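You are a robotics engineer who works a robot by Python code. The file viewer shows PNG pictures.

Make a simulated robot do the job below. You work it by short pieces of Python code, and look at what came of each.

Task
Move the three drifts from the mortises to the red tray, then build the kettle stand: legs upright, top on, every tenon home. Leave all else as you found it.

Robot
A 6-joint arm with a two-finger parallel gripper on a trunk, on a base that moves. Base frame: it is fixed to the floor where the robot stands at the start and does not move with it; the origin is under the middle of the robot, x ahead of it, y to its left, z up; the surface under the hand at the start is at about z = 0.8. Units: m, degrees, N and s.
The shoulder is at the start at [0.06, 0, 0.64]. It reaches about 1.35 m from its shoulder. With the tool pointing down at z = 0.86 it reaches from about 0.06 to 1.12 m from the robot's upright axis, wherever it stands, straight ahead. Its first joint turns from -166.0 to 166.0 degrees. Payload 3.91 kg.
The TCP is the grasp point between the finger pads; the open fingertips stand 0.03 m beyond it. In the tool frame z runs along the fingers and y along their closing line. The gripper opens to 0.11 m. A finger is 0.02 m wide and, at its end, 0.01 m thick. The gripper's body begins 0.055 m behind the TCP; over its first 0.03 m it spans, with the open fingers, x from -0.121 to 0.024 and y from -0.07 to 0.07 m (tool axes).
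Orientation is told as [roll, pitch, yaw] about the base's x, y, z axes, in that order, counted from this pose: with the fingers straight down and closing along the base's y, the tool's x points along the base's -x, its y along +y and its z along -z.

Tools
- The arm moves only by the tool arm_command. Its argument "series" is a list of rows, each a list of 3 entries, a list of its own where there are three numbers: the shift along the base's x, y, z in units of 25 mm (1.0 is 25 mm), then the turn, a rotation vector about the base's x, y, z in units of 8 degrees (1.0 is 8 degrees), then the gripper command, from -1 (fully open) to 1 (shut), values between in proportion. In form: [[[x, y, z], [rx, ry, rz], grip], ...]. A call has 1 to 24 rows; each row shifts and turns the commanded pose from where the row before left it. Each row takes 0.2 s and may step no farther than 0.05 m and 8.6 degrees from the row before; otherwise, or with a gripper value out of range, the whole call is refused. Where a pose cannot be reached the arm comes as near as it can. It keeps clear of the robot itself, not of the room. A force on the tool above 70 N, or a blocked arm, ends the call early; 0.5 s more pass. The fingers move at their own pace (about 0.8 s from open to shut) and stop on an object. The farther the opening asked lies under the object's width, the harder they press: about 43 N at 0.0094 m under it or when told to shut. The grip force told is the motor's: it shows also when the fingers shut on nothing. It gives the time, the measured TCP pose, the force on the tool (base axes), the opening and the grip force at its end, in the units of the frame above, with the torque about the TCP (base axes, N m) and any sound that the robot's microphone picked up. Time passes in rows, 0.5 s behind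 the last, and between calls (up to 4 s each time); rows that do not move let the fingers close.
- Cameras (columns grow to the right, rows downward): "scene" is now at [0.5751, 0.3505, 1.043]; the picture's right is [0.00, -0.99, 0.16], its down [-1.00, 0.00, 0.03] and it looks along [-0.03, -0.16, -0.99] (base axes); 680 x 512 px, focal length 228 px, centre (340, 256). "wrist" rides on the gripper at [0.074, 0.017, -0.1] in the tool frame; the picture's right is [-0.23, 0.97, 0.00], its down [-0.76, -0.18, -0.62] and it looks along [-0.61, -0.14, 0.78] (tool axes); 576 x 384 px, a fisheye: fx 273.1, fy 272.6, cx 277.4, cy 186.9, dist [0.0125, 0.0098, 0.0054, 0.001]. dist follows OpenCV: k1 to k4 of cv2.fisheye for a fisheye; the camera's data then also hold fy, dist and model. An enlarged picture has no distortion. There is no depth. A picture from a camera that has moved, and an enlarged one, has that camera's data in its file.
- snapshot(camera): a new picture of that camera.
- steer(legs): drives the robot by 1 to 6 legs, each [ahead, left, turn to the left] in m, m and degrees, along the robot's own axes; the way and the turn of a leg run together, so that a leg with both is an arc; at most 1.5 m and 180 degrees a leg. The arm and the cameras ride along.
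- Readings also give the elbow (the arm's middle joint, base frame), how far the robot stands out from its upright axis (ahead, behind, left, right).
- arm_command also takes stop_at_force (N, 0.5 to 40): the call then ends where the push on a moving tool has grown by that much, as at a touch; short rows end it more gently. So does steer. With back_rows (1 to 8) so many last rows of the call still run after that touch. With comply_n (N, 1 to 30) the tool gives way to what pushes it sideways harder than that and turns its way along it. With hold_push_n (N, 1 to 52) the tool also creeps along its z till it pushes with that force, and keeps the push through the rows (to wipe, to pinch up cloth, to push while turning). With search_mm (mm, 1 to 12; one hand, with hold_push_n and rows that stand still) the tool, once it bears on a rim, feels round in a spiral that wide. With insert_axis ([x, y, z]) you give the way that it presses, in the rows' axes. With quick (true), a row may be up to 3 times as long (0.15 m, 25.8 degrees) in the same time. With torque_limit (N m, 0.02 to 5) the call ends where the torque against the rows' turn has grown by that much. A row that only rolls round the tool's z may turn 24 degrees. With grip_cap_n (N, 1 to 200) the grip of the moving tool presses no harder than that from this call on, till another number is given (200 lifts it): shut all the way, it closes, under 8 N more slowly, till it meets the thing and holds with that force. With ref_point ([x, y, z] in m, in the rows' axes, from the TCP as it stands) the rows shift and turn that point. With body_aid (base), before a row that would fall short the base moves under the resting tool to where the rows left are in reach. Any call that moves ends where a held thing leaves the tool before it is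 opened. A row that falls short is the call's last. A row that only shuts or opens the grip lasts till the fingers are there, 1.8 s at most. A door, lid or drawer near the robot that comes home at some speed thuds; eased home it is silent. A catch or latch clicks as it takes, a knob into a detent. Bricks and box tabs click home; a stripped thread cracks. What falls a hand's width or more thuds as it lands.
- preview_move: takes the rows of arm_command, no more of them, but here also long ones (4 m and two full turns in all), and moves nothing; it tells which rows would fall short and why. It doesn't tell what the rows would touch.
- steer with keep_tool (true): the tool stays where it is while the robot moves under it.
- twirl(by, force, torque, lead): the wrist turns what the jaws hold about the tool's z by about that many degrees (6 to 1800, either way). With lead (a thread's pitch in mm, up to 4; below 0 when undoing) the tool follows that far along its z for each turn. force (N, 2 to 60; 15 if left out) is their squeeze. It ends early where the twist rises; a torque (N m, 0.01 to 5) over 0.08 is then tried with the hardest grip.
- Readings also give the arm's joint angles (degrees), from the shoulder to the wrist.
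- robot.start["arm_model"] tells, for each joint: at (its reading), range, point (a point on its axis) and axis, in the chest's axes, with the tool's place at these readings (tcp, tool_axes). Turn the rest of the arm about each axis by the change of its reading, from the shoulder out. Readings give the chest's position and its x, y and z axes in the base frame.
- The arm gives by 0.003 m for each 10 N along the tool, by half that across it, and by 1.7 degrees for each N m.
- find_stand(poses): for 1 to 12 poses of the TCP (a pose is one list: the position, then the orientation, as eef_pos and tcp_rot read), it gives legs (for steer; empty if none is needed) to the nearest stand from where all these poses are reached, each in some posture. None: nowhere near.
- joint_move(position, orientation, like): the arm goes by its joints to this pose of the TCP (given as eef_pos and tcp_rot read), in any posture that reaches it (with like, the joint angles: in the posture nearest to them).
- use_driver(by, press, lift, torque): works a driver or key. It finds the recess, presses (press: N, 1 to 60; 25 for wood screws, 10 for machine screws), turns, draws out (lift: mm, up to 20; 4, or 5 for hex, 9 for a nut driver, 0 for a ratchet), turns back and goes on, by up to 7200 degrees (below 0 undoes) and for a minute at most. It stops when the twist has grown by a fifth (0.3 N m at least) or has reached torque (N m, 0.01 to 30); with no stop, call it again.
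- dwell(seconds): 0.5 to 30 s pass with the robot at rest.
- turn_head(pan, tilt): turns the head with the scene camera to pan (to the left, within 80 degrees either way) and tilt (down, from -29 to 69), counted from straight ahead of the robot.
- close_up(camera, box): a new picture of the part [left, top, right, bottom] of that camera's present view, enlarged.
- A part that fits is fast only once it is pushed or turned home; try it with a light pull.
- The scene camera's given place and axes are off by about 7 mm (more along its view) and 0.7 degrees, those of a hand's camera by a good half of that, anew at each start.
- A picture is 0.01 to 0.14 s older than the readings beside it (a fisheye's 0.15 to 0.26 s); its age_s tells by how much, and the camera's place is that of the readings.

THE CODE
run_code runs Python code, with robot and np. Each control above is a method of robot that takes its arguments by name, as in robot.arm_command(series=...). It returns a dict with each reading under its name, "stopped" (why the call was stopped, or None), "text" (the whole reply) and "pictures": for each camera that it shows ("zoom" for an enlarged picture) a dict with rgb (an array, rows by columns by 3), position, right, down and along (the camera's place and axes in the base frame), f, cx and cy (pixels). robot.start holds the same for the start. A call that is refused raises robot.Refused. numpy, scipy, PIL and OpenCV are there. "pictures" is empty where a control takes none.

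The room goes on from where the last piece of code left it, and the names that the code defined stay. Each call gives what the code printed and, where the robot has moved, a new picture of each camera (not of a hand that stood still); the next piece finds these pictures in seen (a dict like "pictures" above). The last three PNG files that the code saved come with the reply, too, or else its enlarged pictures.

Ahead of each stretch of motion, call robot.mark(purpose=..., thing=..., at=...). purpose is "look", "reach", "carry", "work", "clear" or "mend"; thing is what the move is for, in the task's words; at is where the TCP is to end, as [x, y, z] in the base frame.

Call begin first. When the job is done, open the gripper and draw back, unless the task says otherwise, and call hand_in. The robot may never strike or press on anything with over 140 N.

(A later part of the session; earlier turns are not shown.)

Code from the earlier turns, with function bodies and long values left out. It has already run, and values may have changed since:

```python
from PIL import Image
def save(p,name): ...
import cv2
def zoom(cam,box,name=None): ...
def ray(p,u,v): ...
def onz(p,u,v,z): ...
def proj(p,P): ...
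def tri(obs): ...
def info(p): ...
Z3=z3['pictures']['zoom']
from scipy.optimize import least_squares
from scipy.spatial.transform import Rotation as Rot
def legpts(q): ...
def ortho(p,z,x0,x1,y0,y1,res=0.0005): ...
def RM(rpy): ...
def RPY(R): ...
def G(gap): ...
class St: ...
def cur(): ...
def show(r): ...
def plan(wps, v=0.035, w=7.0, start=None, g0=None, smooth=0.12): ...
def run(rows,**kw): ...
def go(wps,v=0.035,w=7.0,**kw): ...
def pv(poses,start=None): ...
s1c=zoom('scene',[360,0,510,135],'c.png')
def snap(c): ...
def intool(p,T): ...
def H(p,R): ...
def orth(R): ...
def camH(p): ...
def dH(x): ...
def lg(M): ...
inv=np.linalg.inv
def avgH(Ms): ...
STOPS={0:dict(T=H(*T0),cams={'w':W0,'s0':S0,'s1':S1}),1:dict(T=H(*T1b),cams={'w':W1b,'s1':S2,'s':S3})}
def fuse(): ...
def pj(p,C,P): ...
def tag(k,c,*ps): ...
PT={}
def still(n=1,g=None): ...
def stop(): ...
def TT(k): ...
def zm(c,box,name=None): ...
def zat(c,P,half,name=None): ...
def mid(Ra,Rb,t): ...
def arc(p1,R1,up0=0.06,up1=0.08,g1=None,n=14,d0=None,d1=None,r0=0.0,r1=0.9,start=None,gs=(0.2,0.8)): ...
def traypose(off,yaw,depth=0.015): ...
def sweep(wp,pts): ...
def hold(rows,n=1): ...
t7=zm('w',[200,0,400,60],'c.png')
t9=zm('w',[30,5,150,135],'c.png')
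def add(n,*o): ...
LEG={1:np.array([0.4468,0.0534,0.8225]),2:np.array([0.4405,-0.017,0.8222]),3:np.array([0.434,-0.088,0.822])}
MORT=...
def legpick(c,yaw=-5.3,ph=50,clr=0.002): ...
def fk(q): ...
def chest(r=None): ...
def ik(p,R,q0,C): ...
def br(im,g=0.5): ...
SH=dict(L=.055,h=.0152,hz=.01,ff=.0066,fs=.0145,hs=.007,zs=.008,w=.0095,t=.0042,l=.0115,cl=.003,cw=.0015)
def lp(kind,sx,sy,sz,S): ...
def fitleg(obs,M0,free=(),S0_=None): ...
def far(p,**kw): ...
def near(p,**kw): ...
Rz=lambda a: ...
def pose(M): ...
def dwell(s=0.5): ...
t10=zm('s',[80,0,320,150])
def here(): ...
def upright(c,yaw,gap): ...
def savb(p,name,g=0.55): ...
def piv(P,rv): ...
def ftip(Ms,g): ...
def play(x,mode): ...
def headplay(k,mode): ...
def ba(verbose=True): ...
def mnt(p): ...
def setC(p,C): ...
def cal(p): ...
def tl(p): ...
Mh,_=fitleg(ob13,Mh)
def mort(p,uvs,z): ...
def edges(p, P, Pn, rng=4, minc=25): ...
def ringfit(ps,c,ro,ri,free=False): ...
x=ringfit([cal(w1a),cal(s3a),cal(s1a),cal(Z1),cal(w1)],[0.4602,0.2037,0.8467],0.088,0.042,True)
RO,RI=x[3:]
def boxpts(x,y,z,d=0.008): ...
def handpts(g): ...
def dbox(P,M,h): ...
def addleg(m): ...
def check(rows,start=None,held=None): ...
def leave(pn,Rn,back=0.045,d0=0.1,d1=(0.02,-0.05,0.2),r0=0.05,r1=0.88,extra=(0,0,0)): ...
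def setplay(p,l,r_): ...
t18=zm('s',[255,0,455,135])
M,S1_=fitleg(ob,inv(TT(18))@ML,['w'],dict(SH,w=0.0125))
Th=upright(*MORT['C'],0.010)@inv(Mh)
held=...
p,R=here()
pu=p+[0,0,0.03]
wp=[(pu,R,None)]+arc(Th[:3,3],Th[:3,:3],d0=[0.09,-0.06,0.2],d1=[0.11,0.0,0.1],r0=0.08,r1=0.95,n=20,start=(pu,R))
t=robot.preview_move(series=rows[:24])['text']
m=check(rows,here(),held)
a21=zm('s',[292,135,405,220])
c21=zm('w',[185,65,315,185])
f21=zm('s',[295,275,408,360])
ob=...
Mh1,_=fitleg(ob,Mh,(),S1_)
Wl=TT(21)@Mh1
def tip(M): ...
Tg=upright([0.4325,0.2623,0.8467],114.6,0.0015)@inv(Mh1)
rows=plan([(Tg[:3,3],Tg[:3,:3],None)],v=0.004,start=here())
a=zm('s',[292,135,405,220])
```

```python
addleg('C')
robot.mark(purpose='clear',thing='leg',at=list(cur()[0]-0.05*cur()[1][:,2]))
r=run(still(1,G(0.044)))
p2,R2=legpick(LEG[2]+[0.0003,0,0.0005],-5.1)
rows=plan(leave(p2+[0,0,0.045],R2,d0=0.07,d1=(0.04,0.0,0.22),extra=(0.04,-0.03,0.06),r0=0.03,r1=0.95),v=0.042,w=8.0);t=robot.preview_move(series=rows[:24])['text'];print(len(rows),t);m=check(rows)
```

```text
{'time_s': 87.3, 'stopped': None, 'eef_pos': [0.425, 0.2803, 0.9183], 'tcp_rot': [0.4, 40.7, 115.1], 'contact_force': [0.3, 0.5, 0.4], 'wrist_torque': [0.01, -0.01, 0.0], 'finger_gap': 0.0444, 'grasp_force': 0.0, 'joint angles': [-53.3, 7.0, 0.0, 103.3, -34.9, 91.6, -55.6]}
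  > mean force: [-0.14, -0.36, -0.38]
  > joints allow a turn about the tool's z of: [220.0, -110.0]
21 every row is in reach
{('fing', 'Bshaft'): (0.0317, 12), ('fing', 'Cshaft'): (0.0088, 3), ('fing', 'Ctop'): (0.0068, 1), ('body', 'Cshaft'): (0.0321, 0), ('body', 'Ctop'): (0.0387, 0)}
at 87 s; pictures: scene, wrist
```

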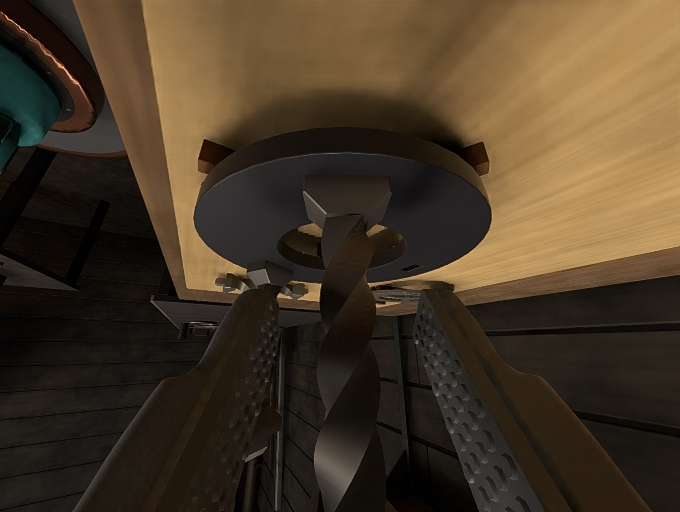

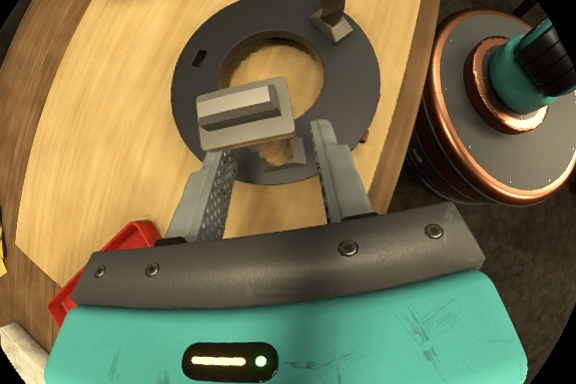

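```python
rows=plan(leave(p2+[0,0,0.045],R2,back=0.06,d0=0.12,d1=(0.05,-0.01,0.23),extra=(0.05,0.0,0.07),r0=0.03,r1=0.95),v=0.04,w=8.0);t=robot.preview_move(series=rows[:24])['text'];print(len(rows),t);m=check(rows)
assert m>0.008 and 'every row' in t and len(rows)<=24
robot.mark(purpose='reach',thing='leg',at=list(p2))
r=run(rows);dwell();k=stop()
ML=H(LEG[2],Rz(-5.1))
a23=zat('s',(ML@[.055,0,.01,1])[:3],57,'a.png');b23=zm('s',[265,260,440,345],'b.png');c23=zm('w',[185,0,315,120]);savb(c23,'c.png',0.7);t23=zm('s',[160,0,390,140])
```

```text
22 every row is in reach
{('fing', 'Cshaft'): (0.0111, 0), ('fing', 'Ctop'): (0.0138, 0), ('body', 'Cshaft'): (0.0317, 0), ('body', 'Ctop'): (0.0384, 0)}
{'time_s': 93.2, 'stopped': None, 'eef_pos': [0.4269, -0.0154, 0.8864], 'tcp_rot': [-0.1, -50.6, -5.1], 'contact_force': [-0.7, -0.3, -0.5], 'wrist_torque': [0.02, 0.0, 0.0], 'finger_gap': 0.0444, 'grasp_force': 0.1, 'joint angles': [-22.3, -24.8, 0.0, 138.8, -49.9, 27.8, 64.6]}
  > joints allow a turn about the tool's z of: [100.0, -230.0]
{'time_s': 93.7, 'stopped': None, 'eef_pos': [0.427, -0.0153, 0.8864], 'tcp_rot': [-0.1, -50.6, -5.1], 'contact_force': [-0.7, 0.4, 1.1], 'wrist_torque': [-0.02, -0.04, 0.02], 'finger_gap': 0.0444, 'grasp_force': 0.1, 'joint angles': [-22.3, -24.8, 0.0, 138.8, -49.9, 27.7, 64.6]}
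  > mean force: [0.34, -0.35, -0.26]
stop 23 [ 0.4269 -0.0151  0.8862] [ -0.0795 -50.6143  -5.0635]
at 94 s; pictures: scene, wrist, a.png, b.png, c.png
```

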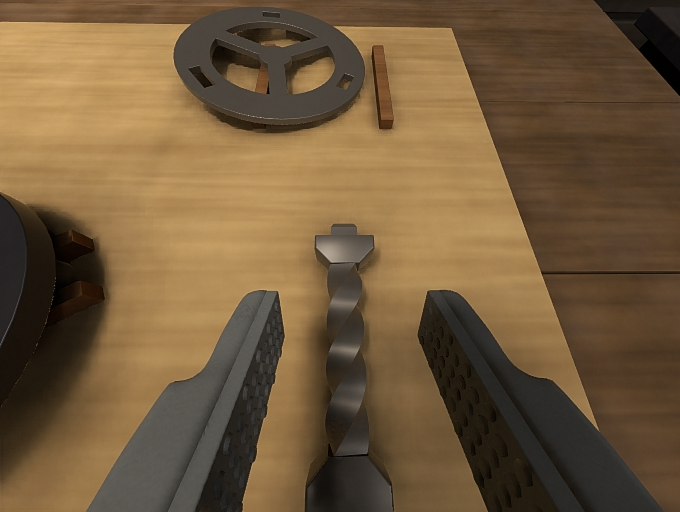

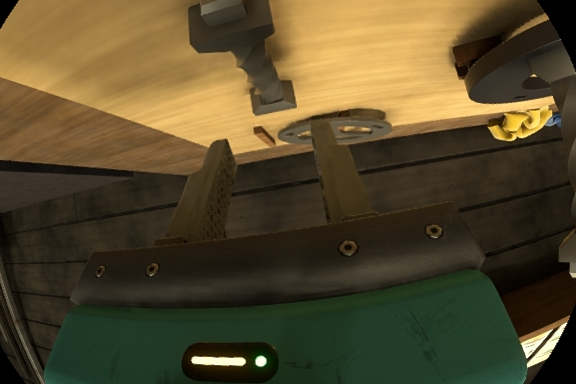

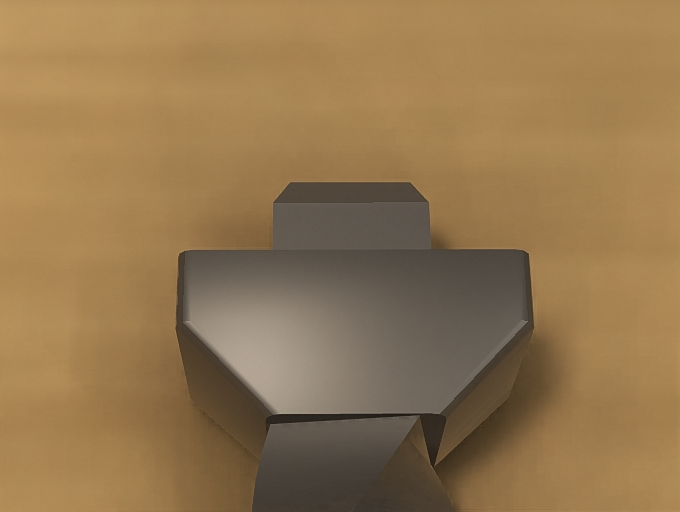

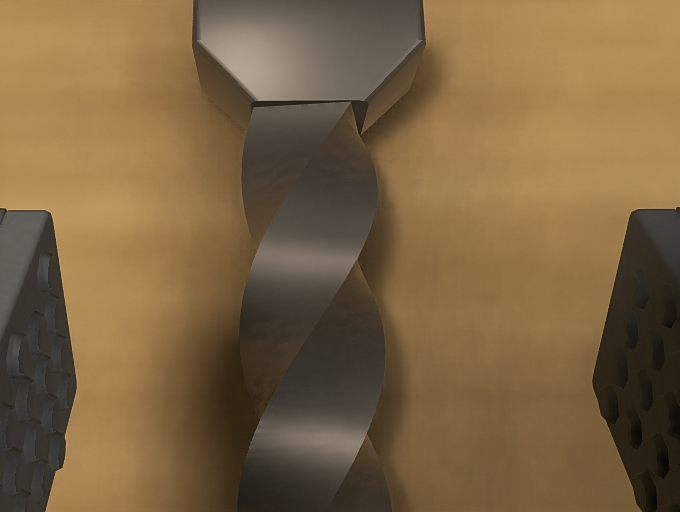

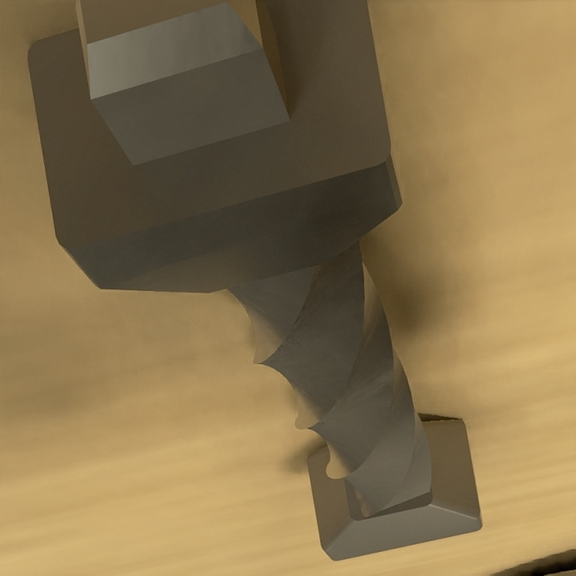

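```python
setplay(b23,(51,210),(632,210))
ob=far(a23,ol=(186,250),or1=(523,249.5),il=(184,321),ir=(527,320),cl=(274,203),cr=(429,202),tl=(291,182),tr=(409,182),sl=(274,414),sr=(440,413))+near(c23,or1=(66,249),ir=(100,289),ol=(384,163),il=(397,209),br=(134,165),bl=(290,120),cr=(90,99),cl=(262,47),tl=(226,2),tr=(86,44))+far(c23,or1=(334,561),ol=(480,529),sr=(356,520),sl=(430,504))
M,S2_=fitleg(ob,inv(TT(23))@ML,['w'],dict(SH,w=0.0075));print(S2_['w'],pose(TT(23)@M))
c,e=pose(TT(23)@M);p2,R2=legpick(c,e[2],clr=0.001);print(p2);assert np.linalg.norm(c-LEG[2])<0.004
rows=plan([(p2,R2,G(0.034))],v=0.014,start=here());check(rows)
r=run(hold(rows,1)+still(4,1.0));stop()
Th=upright(*MORT['A'],0.010)@inv(Mh1);print(Th[:3,3],RPY(Th[:3,:3]))
p,R=here();pu=p+[0,0,0.025]
wp=[(pu,R,None)]+arc(Th[:3,3],Th[:3,:3],d0=[0.08,-0.01,0.13],d1=[0.02,-0.05,0.05],r0=0.05,r1=0.92,n=20,start=(pu,R))
rows=plan(wp,v=0.03,w=7,start=here());t=robot.preview_move(series=rows[:24])['text'];print(len(rows),t);m=check(rows,here(),held)
g=zat('w',[0.4328,0.2627,0.85],48);savb(g,'a.png',0.6)
```

```text
play [-0.0007  0.0018  0.    ]
res [0.2 0.6 0.8 0.6 0.8 0.2 0.5 0.9 1.4 2.7 2.1 0.4 3.9 0.3 1.2 0.7 0.6 1.1 0.5 1.7 0.7 1.  0.7 1.2]
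0.007502123179241676 (array([ 0.4412, -0.0156,  0.8249]), array([-0.0872, -0.0953, -4.953 ]))
[ 0.4261 -0.0143  0.8426]
{}
{'time_s': 96.4, 'stopped': None, 'eef_pos': [0.4268, -0.0147, 0.842], 'tcp_rot': [0.1, -50.0, -5.2], 'contact_force': [0.5, 0.5, 0.1], 'wrist_torque': [0.05, -0.06, -0.06], 'finger_gap': 0.0164, 'grasp_force': 43.1, 'joint angles': [-22.4, -22.7, 0.0, 142.2, -57.7, 24.7, 73.7]}
  > mean force: [0.02, -0.01, -0.36]
  > joints allow a turn about the tool's z of: [100.0, -240.0]
stop 24 [ 0.4264 -0.0144  0.8424] [  0.131  -50.0167  -5.2134]
[0.5433 0.1964 0.9389] [ 0.1562 39.8595 -5.2901]
17 every row is in reach
{('held', 'ring'): (0.0096, 16)}
Traceback (most recent call last):
  File "code58", line 12, in <module>
    g=zat('w',[0.4328,0.2627,0.85],48);savb(g,'a.png',0.6)
  File "code12", line 13, in zat
    return zm(c,[max(0,u-half),max(0,v-hy),min(w,u+half),min(h,v+hy)],name)
  File "code12", line 10, in zm
    p=zoom({'w':'wrist','s':'scene'}[c],box,name);tag(st.k,c,p);return p
  File "code2", line 4, in zoom
    p=robot.close_up(camera=cam,box=[int(round(b)) for b in box])['pictures']['zoom']
      ~~~~~~~~~~~~~~^^^^^^^^^^^^^^^^^^^^^^^^^^^^^^^^^^^^^^^^^^^^^
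Refused: 616 is not a number from 0 to 576
at 96 s; pictures: scene, wrist
```

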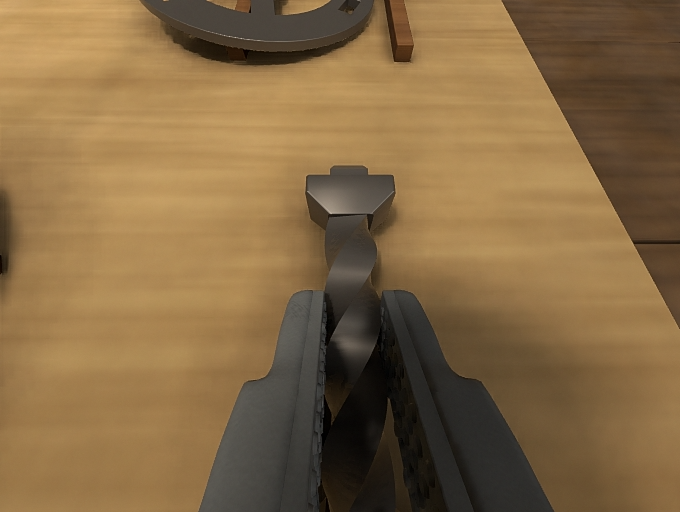

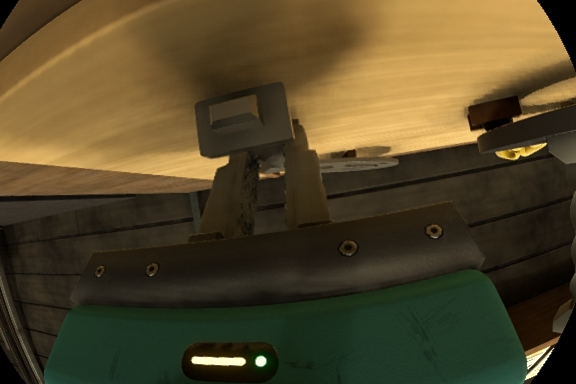

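```python
robot.mark(purpose='carry',thing='leg',at=list(Th[:3,3]-[0,0,0.021]))
r=run(rows);dwell();stop()
a25=zm('s',[292,135,405,220]);savb(a25,'a.png');c25=zm('w',[185,65,315,185]);savb(c25,'c.png',0.7);f25=zm('s',[295,275,408,360]);savb(f25,'b.png')
```

```text
{'time_s': 100.8, 'stopped': None, 'eef_pos': [0.5421, 0.1988, 0.9386], 'tcp_rot': [-0.1, 39.7, -5.7], 'contact_force': [0.2, 0.3, -2.8], 'wrist_torque': [0.0, -0.01, 0.01], 'finger_gap': 0.0164, 'grasp_force': 43.0, 'joint angles': [-23.8, 16.4, 0.0, 88.3, 19.4, 109.8, 30.2]}
  > joints allow a turn about the tool's z of: [110.0, -170.0]
{'time_s': 101.3, 'stopped': None, 'eef_pos': [0.5429, 0.1977, 0.9391], 'tcp_rot': [-0.1, 39.7, -5.7], 'contact_force': [0.2, 0.2, -1.8], 'wrist_torque': [0.01, -0.03, -0.04], 'finger_gap': 0.0164, 'grasp_force': 43.0, 'joint angles': [-23.8, 16.4, 0.0, 88.4, 19.3, 109.8, 30.2]}
  > mean force: [0.42, 0.08, -2.89]
stop 25 [0.5426 0.1979 0.9391] [-0.0924 39.7264 -5.5955]
at 101 s; pictures: scene, wrist, a.png, c.png, b.png
```

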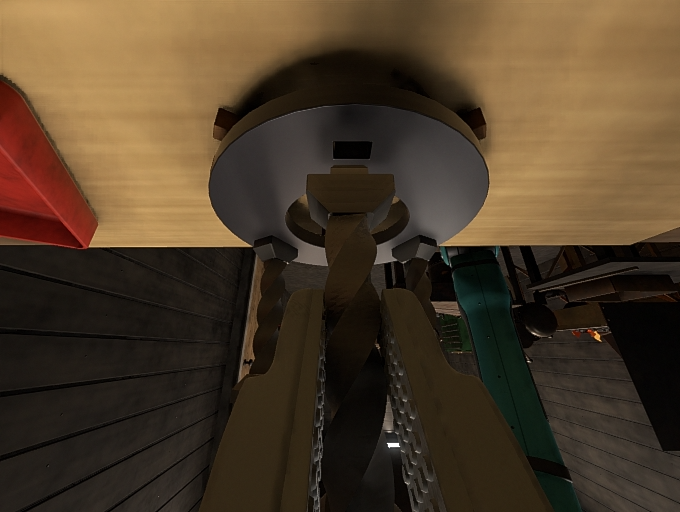

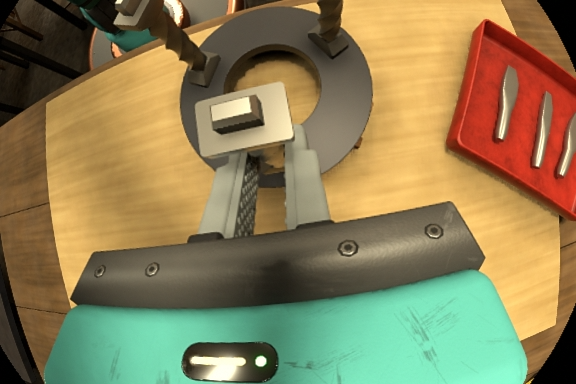

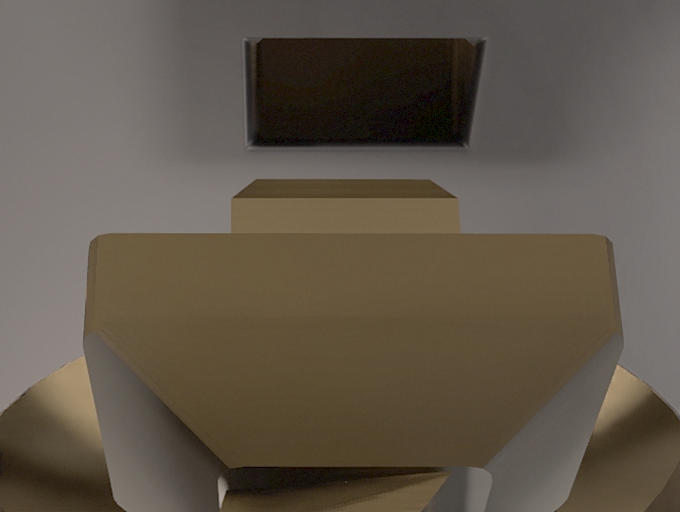

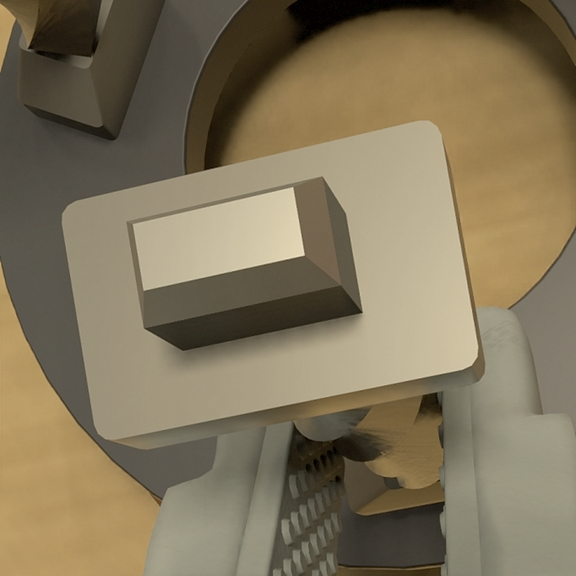

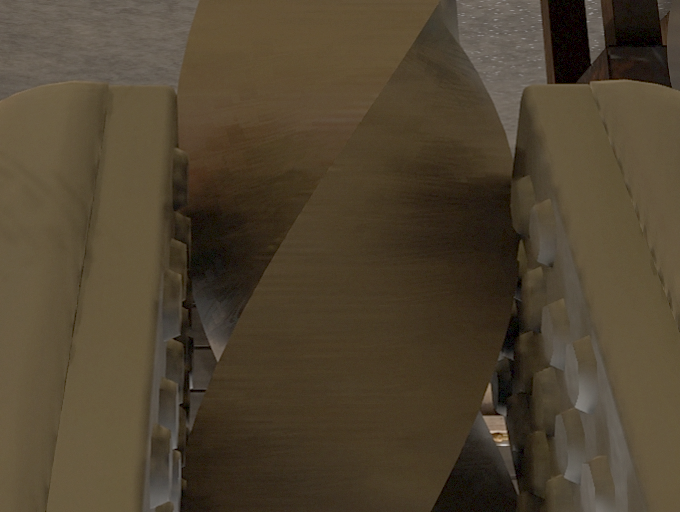

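```python
setplay(f25,(173,85),(527,84))
ob=far(a25,ol=(99,233),or1=(604,235),cl=(231,198),cr=(458,198),tl=(257,179),tr=(429,179),sl=(234,467),sr=(480,467))+near(c25,tl=(304,255),tr=(143,291),tl_=(293,187),tr_=(133,224),cl_=(322,177),cr_=(127,222),bl=(362,312),br=(184,350),cr=(143,327),cl=(340,286))
Mh2,_=fitleg(ob,Mh,(),S2_);Wl=TT(25)@Mh2;tp=(Wl@[SH['L']+SH['l'],0,0,1])[:3];print('axis',Wl[:3,0],'yaw',np.degrees(np.arctan2(Wl[1,2],Wl[0,2])),'tip',tp)
for z in(0.8478,0.8468): cm=mort(a25,[(241,37),(489,38),(470,150),(245,150)],z)
xr=ringfit([cal(p) for p in STOPS[25]['cams'].values()],x[:3],RO,RI);print(xr[:2]+0.0652*Rz(-5.4)[:2,0])
assert np.linalg.norm((cm-tp)[:2])<0.003
g=zm('s',[230,200,460,300]);savb(g,'b.png')
Tg=upright(cm,-5.4,0.0015)@inv(Mh2)
robot.mark(purpose='work',thing='leg',at=list(Tg[:3,3]-[0,0,0.013]))
rows=plan([(Tg[:3,3],Tg[:3,:3],None)],v=0.004,start=here())
r=run(rows+[[[0,0,-0.1],[0,0,0],1.0]]*10,stop_at_force=20);print(tip(Mh2));stop()
a=zm('s',[292,135,405,220]);savb(a,'a.png')
```

```text
play [-0.      0.0018  0.    ]
res [0.6 0.4 1.3 0.4 0.2 1.1 1.1 0.8 2.6 2.4 5.6 6.2 7.2 7.6 1.9 1.4 2.5 1.5]
axis [-0.0002 -0.0017 -1.    ] yaw -5.505096781324626 tip [0.5247 0.1996 0.8571]
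z 0.8478 centre [0.5257 0.1979 0.8478] size 0.01701679105474312 0.010041542352403222 yaw -5.353135025034206
z 0.8468 centre [0.5248 0.1979 0.8468] size 0.01723060308214254 0.010167711999881245 yaw -5.353135025034447
ring [0.4601 0.2038 0.8464 0.0857 0.0416] [246, 43, 124, 8] 0.27975700142944365
[0.525  0.1977]
{'time_s': 104.7, 'stopped': "stopped in row 14: the force on the tool changed by as much as was asked; the commanded pose now lies on the row's line, as far along as the tool got", 'eef_pos': [0.5427, 0.1973, 0.9175], 'tcp_rot': [-0.1, 40.5, -5.1], 'contact_force': [-3.1, 0.4, -1.1], 'wrist_torque': [0.03, 0.12, 0.02], 'finger_gap': 0.0164, 'grasp_force': 43.1, 'joint angles': [-23.5, 17.0, 0.0, 90.0, 19.1, 108.5, 28.9]}
  > joints allow a turn about the tool's z of: [120.0, -180.0]
  > stopped in row 14: the force on the tool changed by as much as was asked; the commanded pose now lies on the row's line, as far along as the tool got
[0.5237 0.1989 0.8357]
stop 26 [0.5433 0.1962 0.9178] [-0.0463 40.4209 -5.1211]
at 105 s; pictures: scene, wrist, b.png, a.png
```

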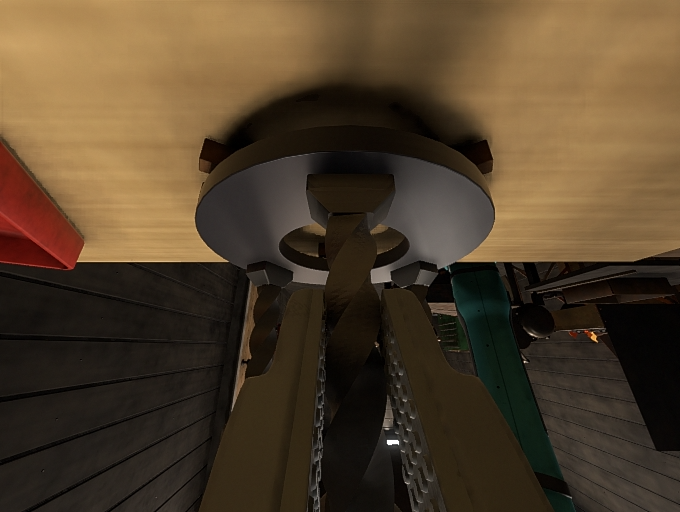

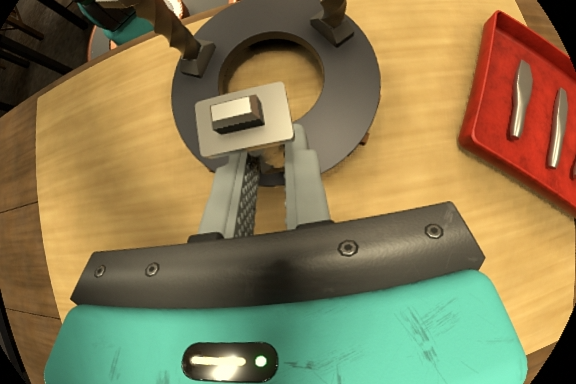

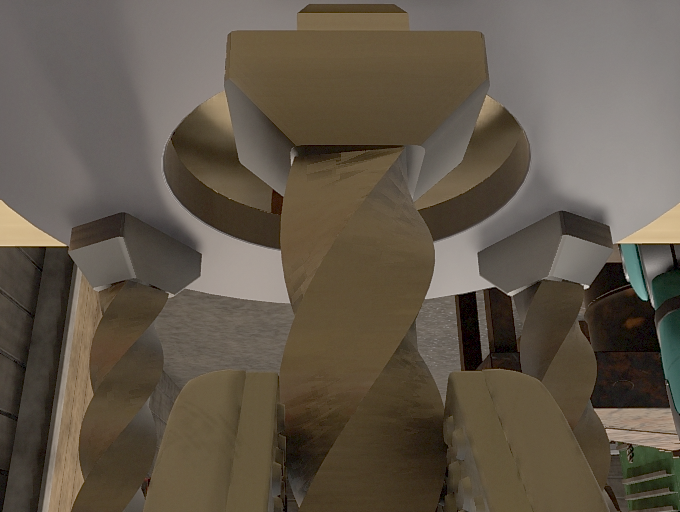

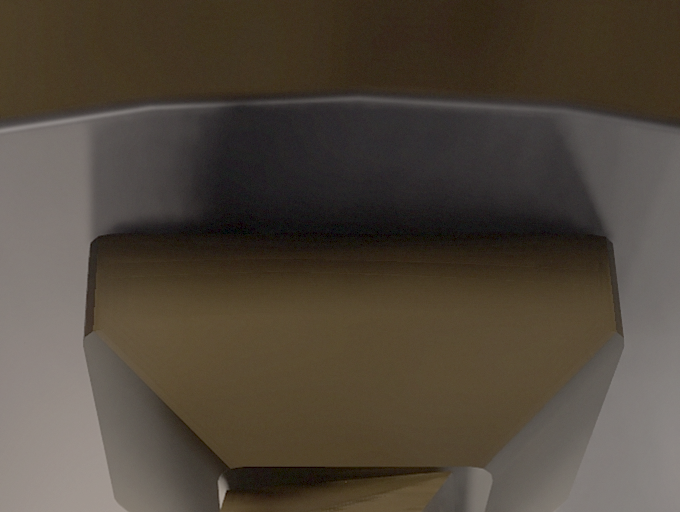

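```python
def topcorners(Rm,dw,dt):
    o={}
    for m,a,w in(('A',0,.0075),('C',120,.0125),('B',240,.010)):
        for io,sr in(('o',1),('i',-1)):
            for sg in'+-':
                s={'A':1,'C':-1,'B':1}[m]*(1 if sg=='+' else -1)
                o['t%s_%s%s'%(m,io,sg)]=Rz(a)@[Rm+sr*dt,s*(w+dw),0]
    return o
def f(y):
    M=H(y[:3],Rot.from_euler('xyz',y[3:6]).as_matrix());return np.concatenate([(M@np.r_[v,1])[:3]-PT[k] for k,v in topcorners(*y[6:]).items()])*1000
o=least_squares(f,[0.678,0.02,0.827,0.1,0,0.06,0.065,0.0007,0.0046]);MT=H(o.x[:3],Rot.from_euler('xyz',o.x[3:6]).as_matrix());print(pose(MT),o.x[6:],np.abs(o.fun).max());TP=o.x[6:]
def planeimg(p,M,r=0.1,res=0.0003):
    xs=np.arange(r,-r,-res);X,Y=np.meshgrid(xs,xs,indexing='ij');P=np.c_[X.ravel(),Y.ravel(),0*X.ravel()]@M[:3,:3].T+M[:3,3];uv=proj(p,P).astype(np.float32)
    return cv2.remap(br(p['rgb'],0.7),uv[:,0].reshape(X.shape),uv[:,1].reshape(X.shape),cv2.INTER_CUBIC)
Image.fromarray(np.hstack([planeimg(cal(t10),MT),planeimg(cal(t9),MT)])).save('a.png')
Image.fromarray(np.hstack([planeimg(cal(t18),MT),planeimg(cal(Z3),MT)])).save('b.png')
```

```text
(array([0.6781, 0.0206, 0.8284]), array([ 6.3928, -0.8651,  3.6702])) [0.065  0.0007 0.0045] 0.3522119335173657
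at 105 s; pictures: a.png, b.png
```

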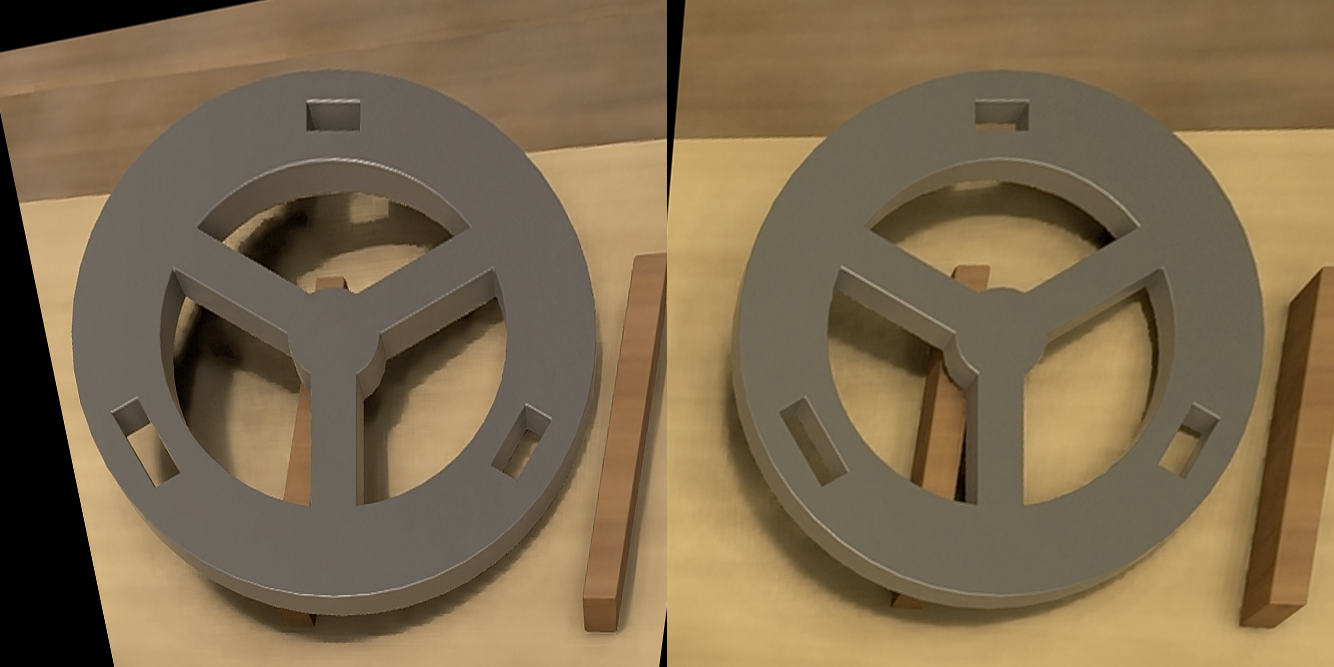

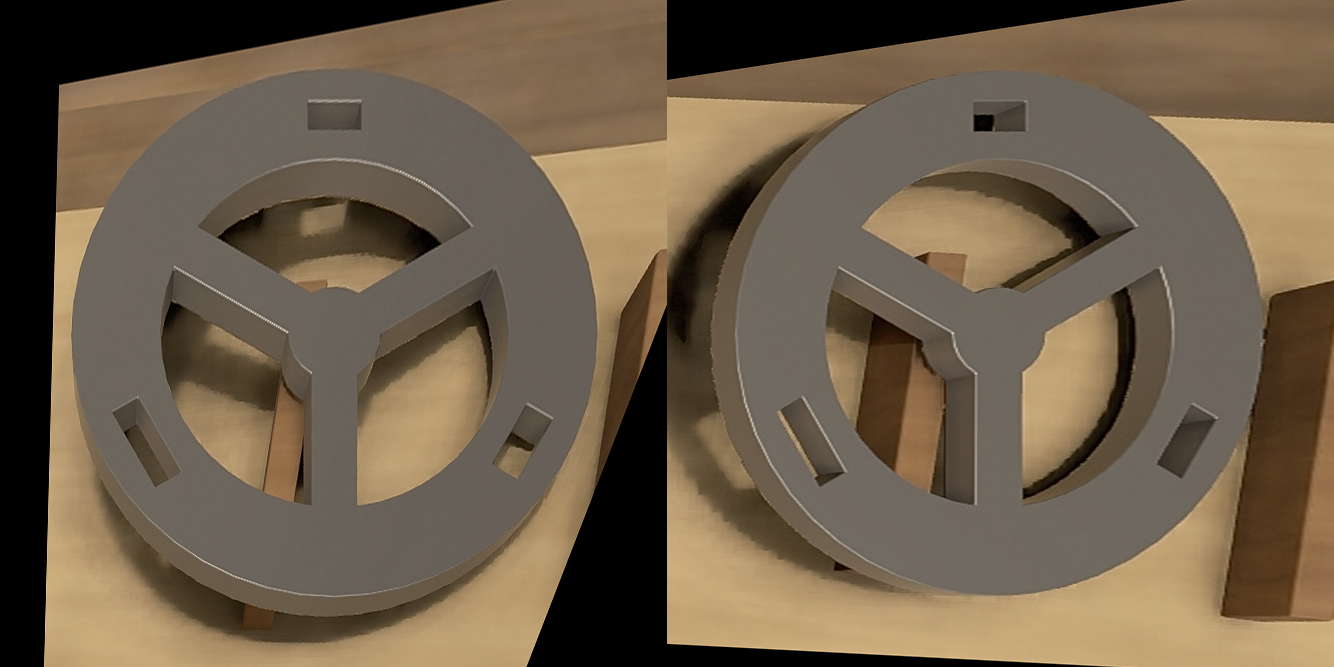

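```python
def loc(P): return (inv(MT)@np.r_[P,1])[:3]
for p,u,v in[(s1c,283,62),(s1c,302,76),(t10,313,141),(t10,340,141),(t7,182,42),(t7,199,26),(Z3,391,181),(Z3,411,184)]: print(loc(onz(cal(p),u,v,0.823)))
sp=Rz(-60)[:,0];rc=0.026
Rg=MT[:3,:3]@RM([0,0,-60]);pg=(MT@np.r_[rc*sp+[0,0,0.021],1])[:3];print(pg,RPY(Rg))
P=pg+handpts(G(0.026))@Rg.T;print('lowest',P[:,2].min())
L=np.array([loc(q) for q in P]);L=L[L[:,2]<-0.005];print('near batten',L[L[:,1]>-0.006].round(4)[::3])
addleg('A')
Tput=H([0.4601,0.2037,0.8468+2*SH['L']+0.006],Rz(-5.4))@inv(MT)@H(pg,Rg);print(Tput[:3,3],RPY(Tput[:3,:3]))
C=chest();print(ik(pg,Rg,[0,20,0,90,0,70,60],C).round(0),ik(Tput[:3,3]+[0,0,0.03],Tput[:3,:3],[0,20,0,90,0,70,60],C).round(0))
```

```text
[ 0.0288  0.0078 -0.0068]
[ 0.0277 -0.0019 -0.0057]
[ 0.0301  0.0091 -0.0069]
[ 0.029   0.0003 -0.0059]
[ 0.03    0.0068 -0.0067]
[ 0.0279 -0.0012 -0.0058]
[ 0.0286  0.008  -0.0068]
[ 0.0277 -0.0016 -0.0057]
[ 0.6924 -0.0033  0.847 ] [  3.9573   5.0984 -56.1052]
lowest 0.8146457990552383
near batten [[ 0.0224 -0.0055 -0.0053]
 [ 0.0256 -0.0037 -0.009 ]
 [ 0.0288 -0.0019 -0.0053]]
[0.4709 0.1801 0.9841] [  0.    0.  -65.4]
[-8. 14.  0. 97.  7. 68. 61.] [-32.  -2.   0.  98.  -0.  84.  97.]
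at 105 s; pictures: none, as the robot has not moved
```

```python
robot.mark(purpose='clear',thing='leg',at=list(cur()[0]-0.05*cur()[1][:,2]))
r=run(still(1,G(0.044)))
rc=0.028;pg=(MT@np.r_[rc*sp+[0,0,0.022],1])[:3];ph=pg-0.028*Rg[:,2]
p,R=cur();pb=p+0.04*np.array([0.85,-0.08,0.52])
wp=[(pb,R,None)]+arc(ph,Rg,d0=[0.05,-0.005,0.02],d1=[0,0,0.07],g1=G(0.023),r0=0.05,r1=0.9,n=16,start=(pb,R),gs=(0.3,0.8))
rows=plan(wp,v=0.03,w=7.5);t=robot.preview_move(series=rows[:24])['text'];print(len(rows),t);m=check(rows)
assert m>0.008 and 'every row' in t
robot.mark(purpose='reach',thing='top',at=list(pg))
r=run(rows);dwell();stop()
f27=zm('s',[295,275,408,360]);savb(f27,'b.png')
w27=zm('w',[100,0,460,240],'a.png')
```

```text
{'time_s': 105.2, 'stopped': None, 'eef_pos': [0.5427, 0.1942, 0.917], 'tcp_rot': [0.0, 40.0, -5.1], 'contact_force': [0.1, -0.2, -0.8], 'wrist_torque': [0.02, 0.01, 0.01], 'finger_gap': 0.0443, 'grasp_force': 0.0, 'joint angles': [-23.6, 16.8, 0.0, 90.2, 18.9, 108.1, 28.9]}
  > mean force: [-0.31, 0.52, -1.07]
  > joints allow a turn about the tool's z of: [120.0, -180.0]
12 every row is in reach
{('fing', 'Ashaft'): (0.0089, 1), ('fing', 'Atop'): (0.0147, 0), ('body', 'Ashaft'): (0.0288, 0), ('body', 'Atop'): (0.0348, 0)}
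{'time_s': 108.2, 'stopped': None, 'eef_pos': [0.6936, -0.0084, 0.8767], 'tcp_rot': [4.2, 4.9, -56.3], 'contact_force': [-0.3, -0.9, 0.4], 'wrist_torque': [0.01, 0.03, 0.03], 'finger_gap': 0.023, 'grasp_force': 0.0, 'joint angles': [-7.1, 13.0, 0.0, 94.9, 6.5, 70.7, 61.4]}
  > joints allow a turn about the tool's z of: [110.0, -230.0]
{'time_s': 108.7, 'stopped': None, 'eef_pos': [0.6937, -0.0083, 0.8765], 'tcp_rot': [4.0, 4.9, -56.2], 'contact_force': [0.2, 0.4, 0.6], 'wrist_torque': [-0.01, 0.05, 0.0], 'finger_gap': 0.023, 'grasp_force': 0.1, 'joint angles': [-7.2, 13.0, 0.0, 94.9, 6.5, 70.6, 61.4]}
  > mean force: [0.0, -0.26, 0.18]
stop 27 [ 0.6938 -0.0076  0.8764] [  4.0179   4.8644 -56.1402]
at 109 s; pictures: scene, wrist, b.png, a.png
```

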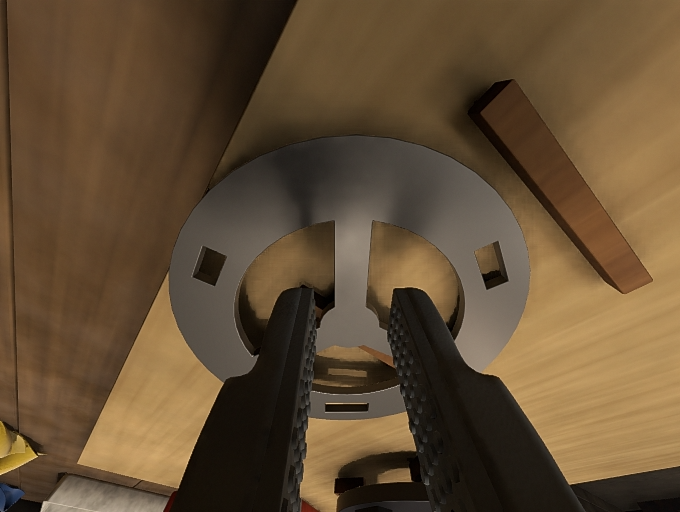

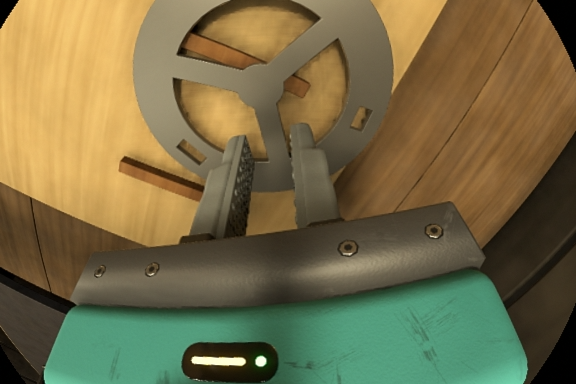

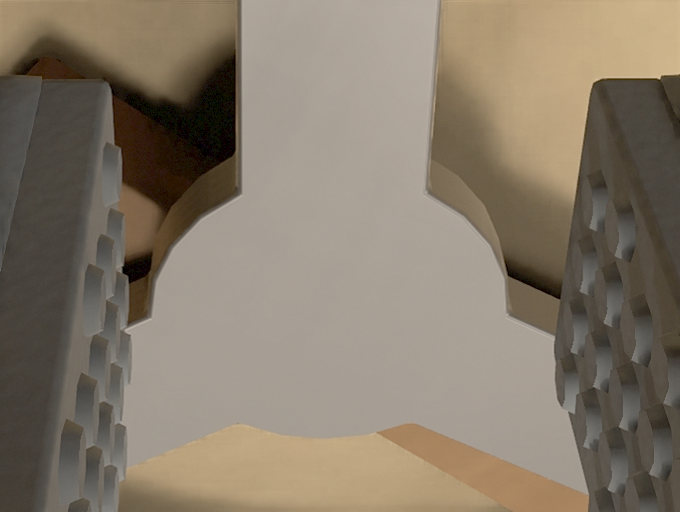

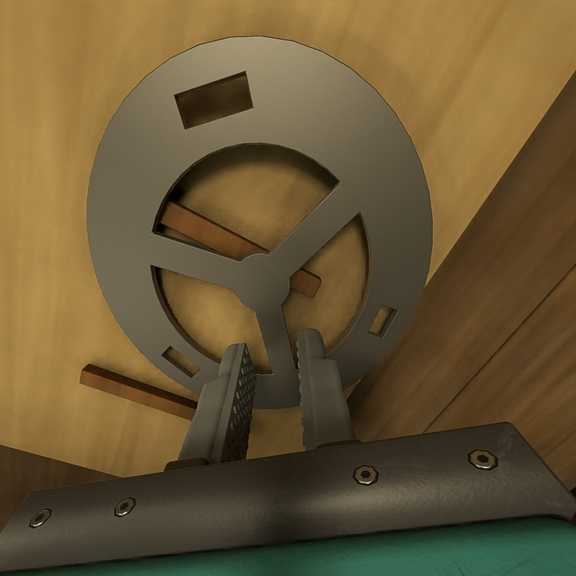

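```python
setplay(f27,(108,80),(595,79));s27=STOPS[27]['cams']['s']
TC=topcorners(*TP)
for a in(60,180,300):
    for s in(1,-1):
        TC['h%d%+d'%(a,s)]=Rz(a)@[0.0121,s*0.007,0];TC['r%d%+d'%(a,s)]=Rz(a)@[0.0517,s*0.007,0]
def fittop(pts,M0):
    ob=[]
    for p,u,v in pts:
        q=proj(tl(p),np.array([(M0@np.r_[P,1])[:3] for P in TC.values()]));i=np.argmin(np.hypot(*(q-(u,v)).T));ob.append((p,list(TC)[i],u,v))
    def f(x): M=M0@dH(x);return np.concatenate([proj(tl(p),(M@np.r_[TC[k],1])[:3])[0]-(u,v) for p,k,u,v in ob])
    o=least_squares(f,np.zeros(6),x_scale=0.001,loss='soft_l1',f_scale=1.5);print([(k,round(float(e),1)) for (p,k,u,v),e in zip(ob,np.hypot(*o.fun.reshape(-1,2).T))]);return M0@dH(o.x)
pts=[(w27,*q) for q in[(174,95),(247,71),(253,107),(185,129),(161,355),(170,346),(199,367),(191,377),(381,305),(397,310),(383,336),(368,331),(152,232),(340,182),(360,212),(150,265)]]+[(f27,*q) for q in[(241,193),(427,192),(151,318),(508,316)]]+[(s27,*q) for q in[(201,245),(227,255),(216,286),(192,277),(499,240),(509,281),(486,290),(474,250),(325,404),(369,403),(369,411),(325,412)]]
M=fittop(pts,inv(TT(27))@MT);MT2=TT(27)@M;print(pose(MT2))
for uv in[(322,279),(313,297)]: print((inv(MT2)@np.r_[onz(cal(w27),*uv,MT2[2,3]-0.0055),1])[:3])
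```

```text
play [0.0003 0.0019 0.    ]
[('tC_o-', 0.7), ('tC_o+', 1.4), ('tC_i+', 0.5), ('tC_i-', 1.4), ('tB_o-', 0.8), ('tB_i-', 1.2), ('tB_i+', 2.8), ('tB_o+', 0.9), ('tA_i+', 1.0), ('tA_o+', 0.8), ('tA_o-', 2.4), ('tA_i-', 2.7), ('r180-1', 0.8), ('r60+1', 0.3), ('r60-1', 0.3), ('r180+1', 0.6), ('h300+1', 3.2), ('h300-1', 2.3), ('h60-1', 3.9), ('h180+1', 2.3), ('tA_o-', 2.5), ('tA_i-', 1.0), ('tA_i+', 1.6), ('tA_o+', 0.6), ('tB_o+', 1.5), ('tB_o-', 0.8), ('tB_i-', 0.8), ('tB_i+', 1.2), ('tC_i+', 0.7), ('tC_i-', 0.5), ('tC_o-', 1.2), ('tC_o+', 0.5)]
(array([0.6783, 0.0204, 0.8287]), array([ 6.5194, -0.9718,  3.5069]))
[ 0.0286  0.0091 -0.0071]
[ 0.0273 -0.0004 -0.006 ]
at 109 s; pictures: none, as the robot has not moved
```

```python
MT=MT2;Rg=MT[:3,:3]@RM([0,0,-60]);pg=(MT@np.r_[0.027*sp+[0,0,0.0215],1])[:3]
rows=plan([(pg-0.016*Rg[:,2],Rg,None),(pg,Rg,None)],v=0.006,start=here())
r=run(hold(rows,1),stop_at_force=6);stop();print(pg)
```

```text
{'time_s': 110.5, 'stopped': None, 'eef_pos': [0.6925, -0.0056, 0.8486], 'tcp_rot': [4.4, 5.3, -56.1], 'contact_force': [0.8, -0.4, 0.4], 'wrist_torque': [-0.02, -0.02, 0.0], 'finger_gap': 0.023, 'grasp_force': 0.0, 'joint angles': [-7.2, 13.5, 0.0, 97.3, 7.3, 67.5, 60.8]}
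  > joints allow a turn about the tool's z of: [110.0, -230.0]
stop 28 [ 0.6922 -0.005   0.8477] [  4.4318   5.319  -56.0964]
[ 0.693  -0.0044  0.8476]
at 110 s; pictures: scene, wrist
```

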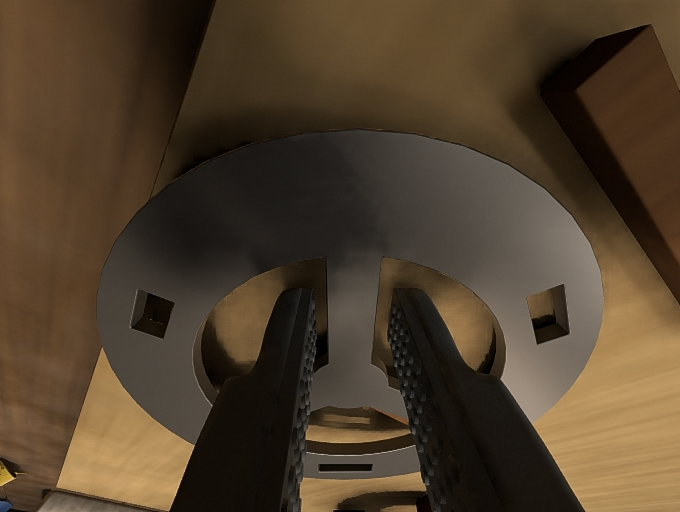

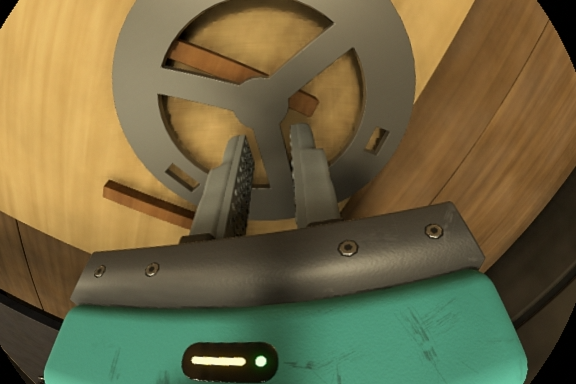

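```python
r=run(still(1,1.0))
robot.mark(purpose='carry',thing='top',at=list(Tput[:3,3]))
r=run([[[0,0,z],[0,0,0],1.0] for z in(0.1,0.2,0.3,0.2)]+still(2,1.0));stop()
f29=zm('s',[295,275,408,360]);savb(f29,'b.png');w29=zm('w',[100,0,460,240],'a.png')
```

```text
{'time_s': 111.0, 'stopped': None, 'eef_pos': [0.6924, -0.0057, 0.8486], 'tcp_rot': [4.3, 5.3, -56.1], 'contact_force': [-1.2, 0.3, 0.8], 'wrist_torque': [0.06, 0.0, 0.02], 'finger_gap': 0.0136, 'grasp_force': 42.8, 'joint angles': [-7.2, 13.5, 0.0, 97.3, 7.3, 67.6, 60.8]}
  > mean force: [-0.28, -0.06, 0.34]
  > joints allow a turn about the tool's z of: [110.0, -230.0]
{'time_s': 112.5, 'stopped': None, 'eef_pos': [0.692, -0.0059, 0.8668], 'tcp_rot': [4.4, 5.0, -56.1], 'contact_force': [0.0, -0.2, -4.7], 'wrist_torque': [-0.15, -0.05, 0.01], 'finger_gap': 0.0136, 'grasp_force': 42.8, 'joint angles': [-7.3, 12.9, 0.0, 95.9, 7.0, 69.4, 61.2]}
  > mean force: [-0.08, -0.36, -4.74]
  > joints allow a turn about the tool's z of: [110.0, -230.0]
stop 29 [ 0.6925 -0.0054  0.8666] [  4.3734   5.0277 -56.0916]
at 113 s; pictures: scene, wrist, b.png, a.png
```

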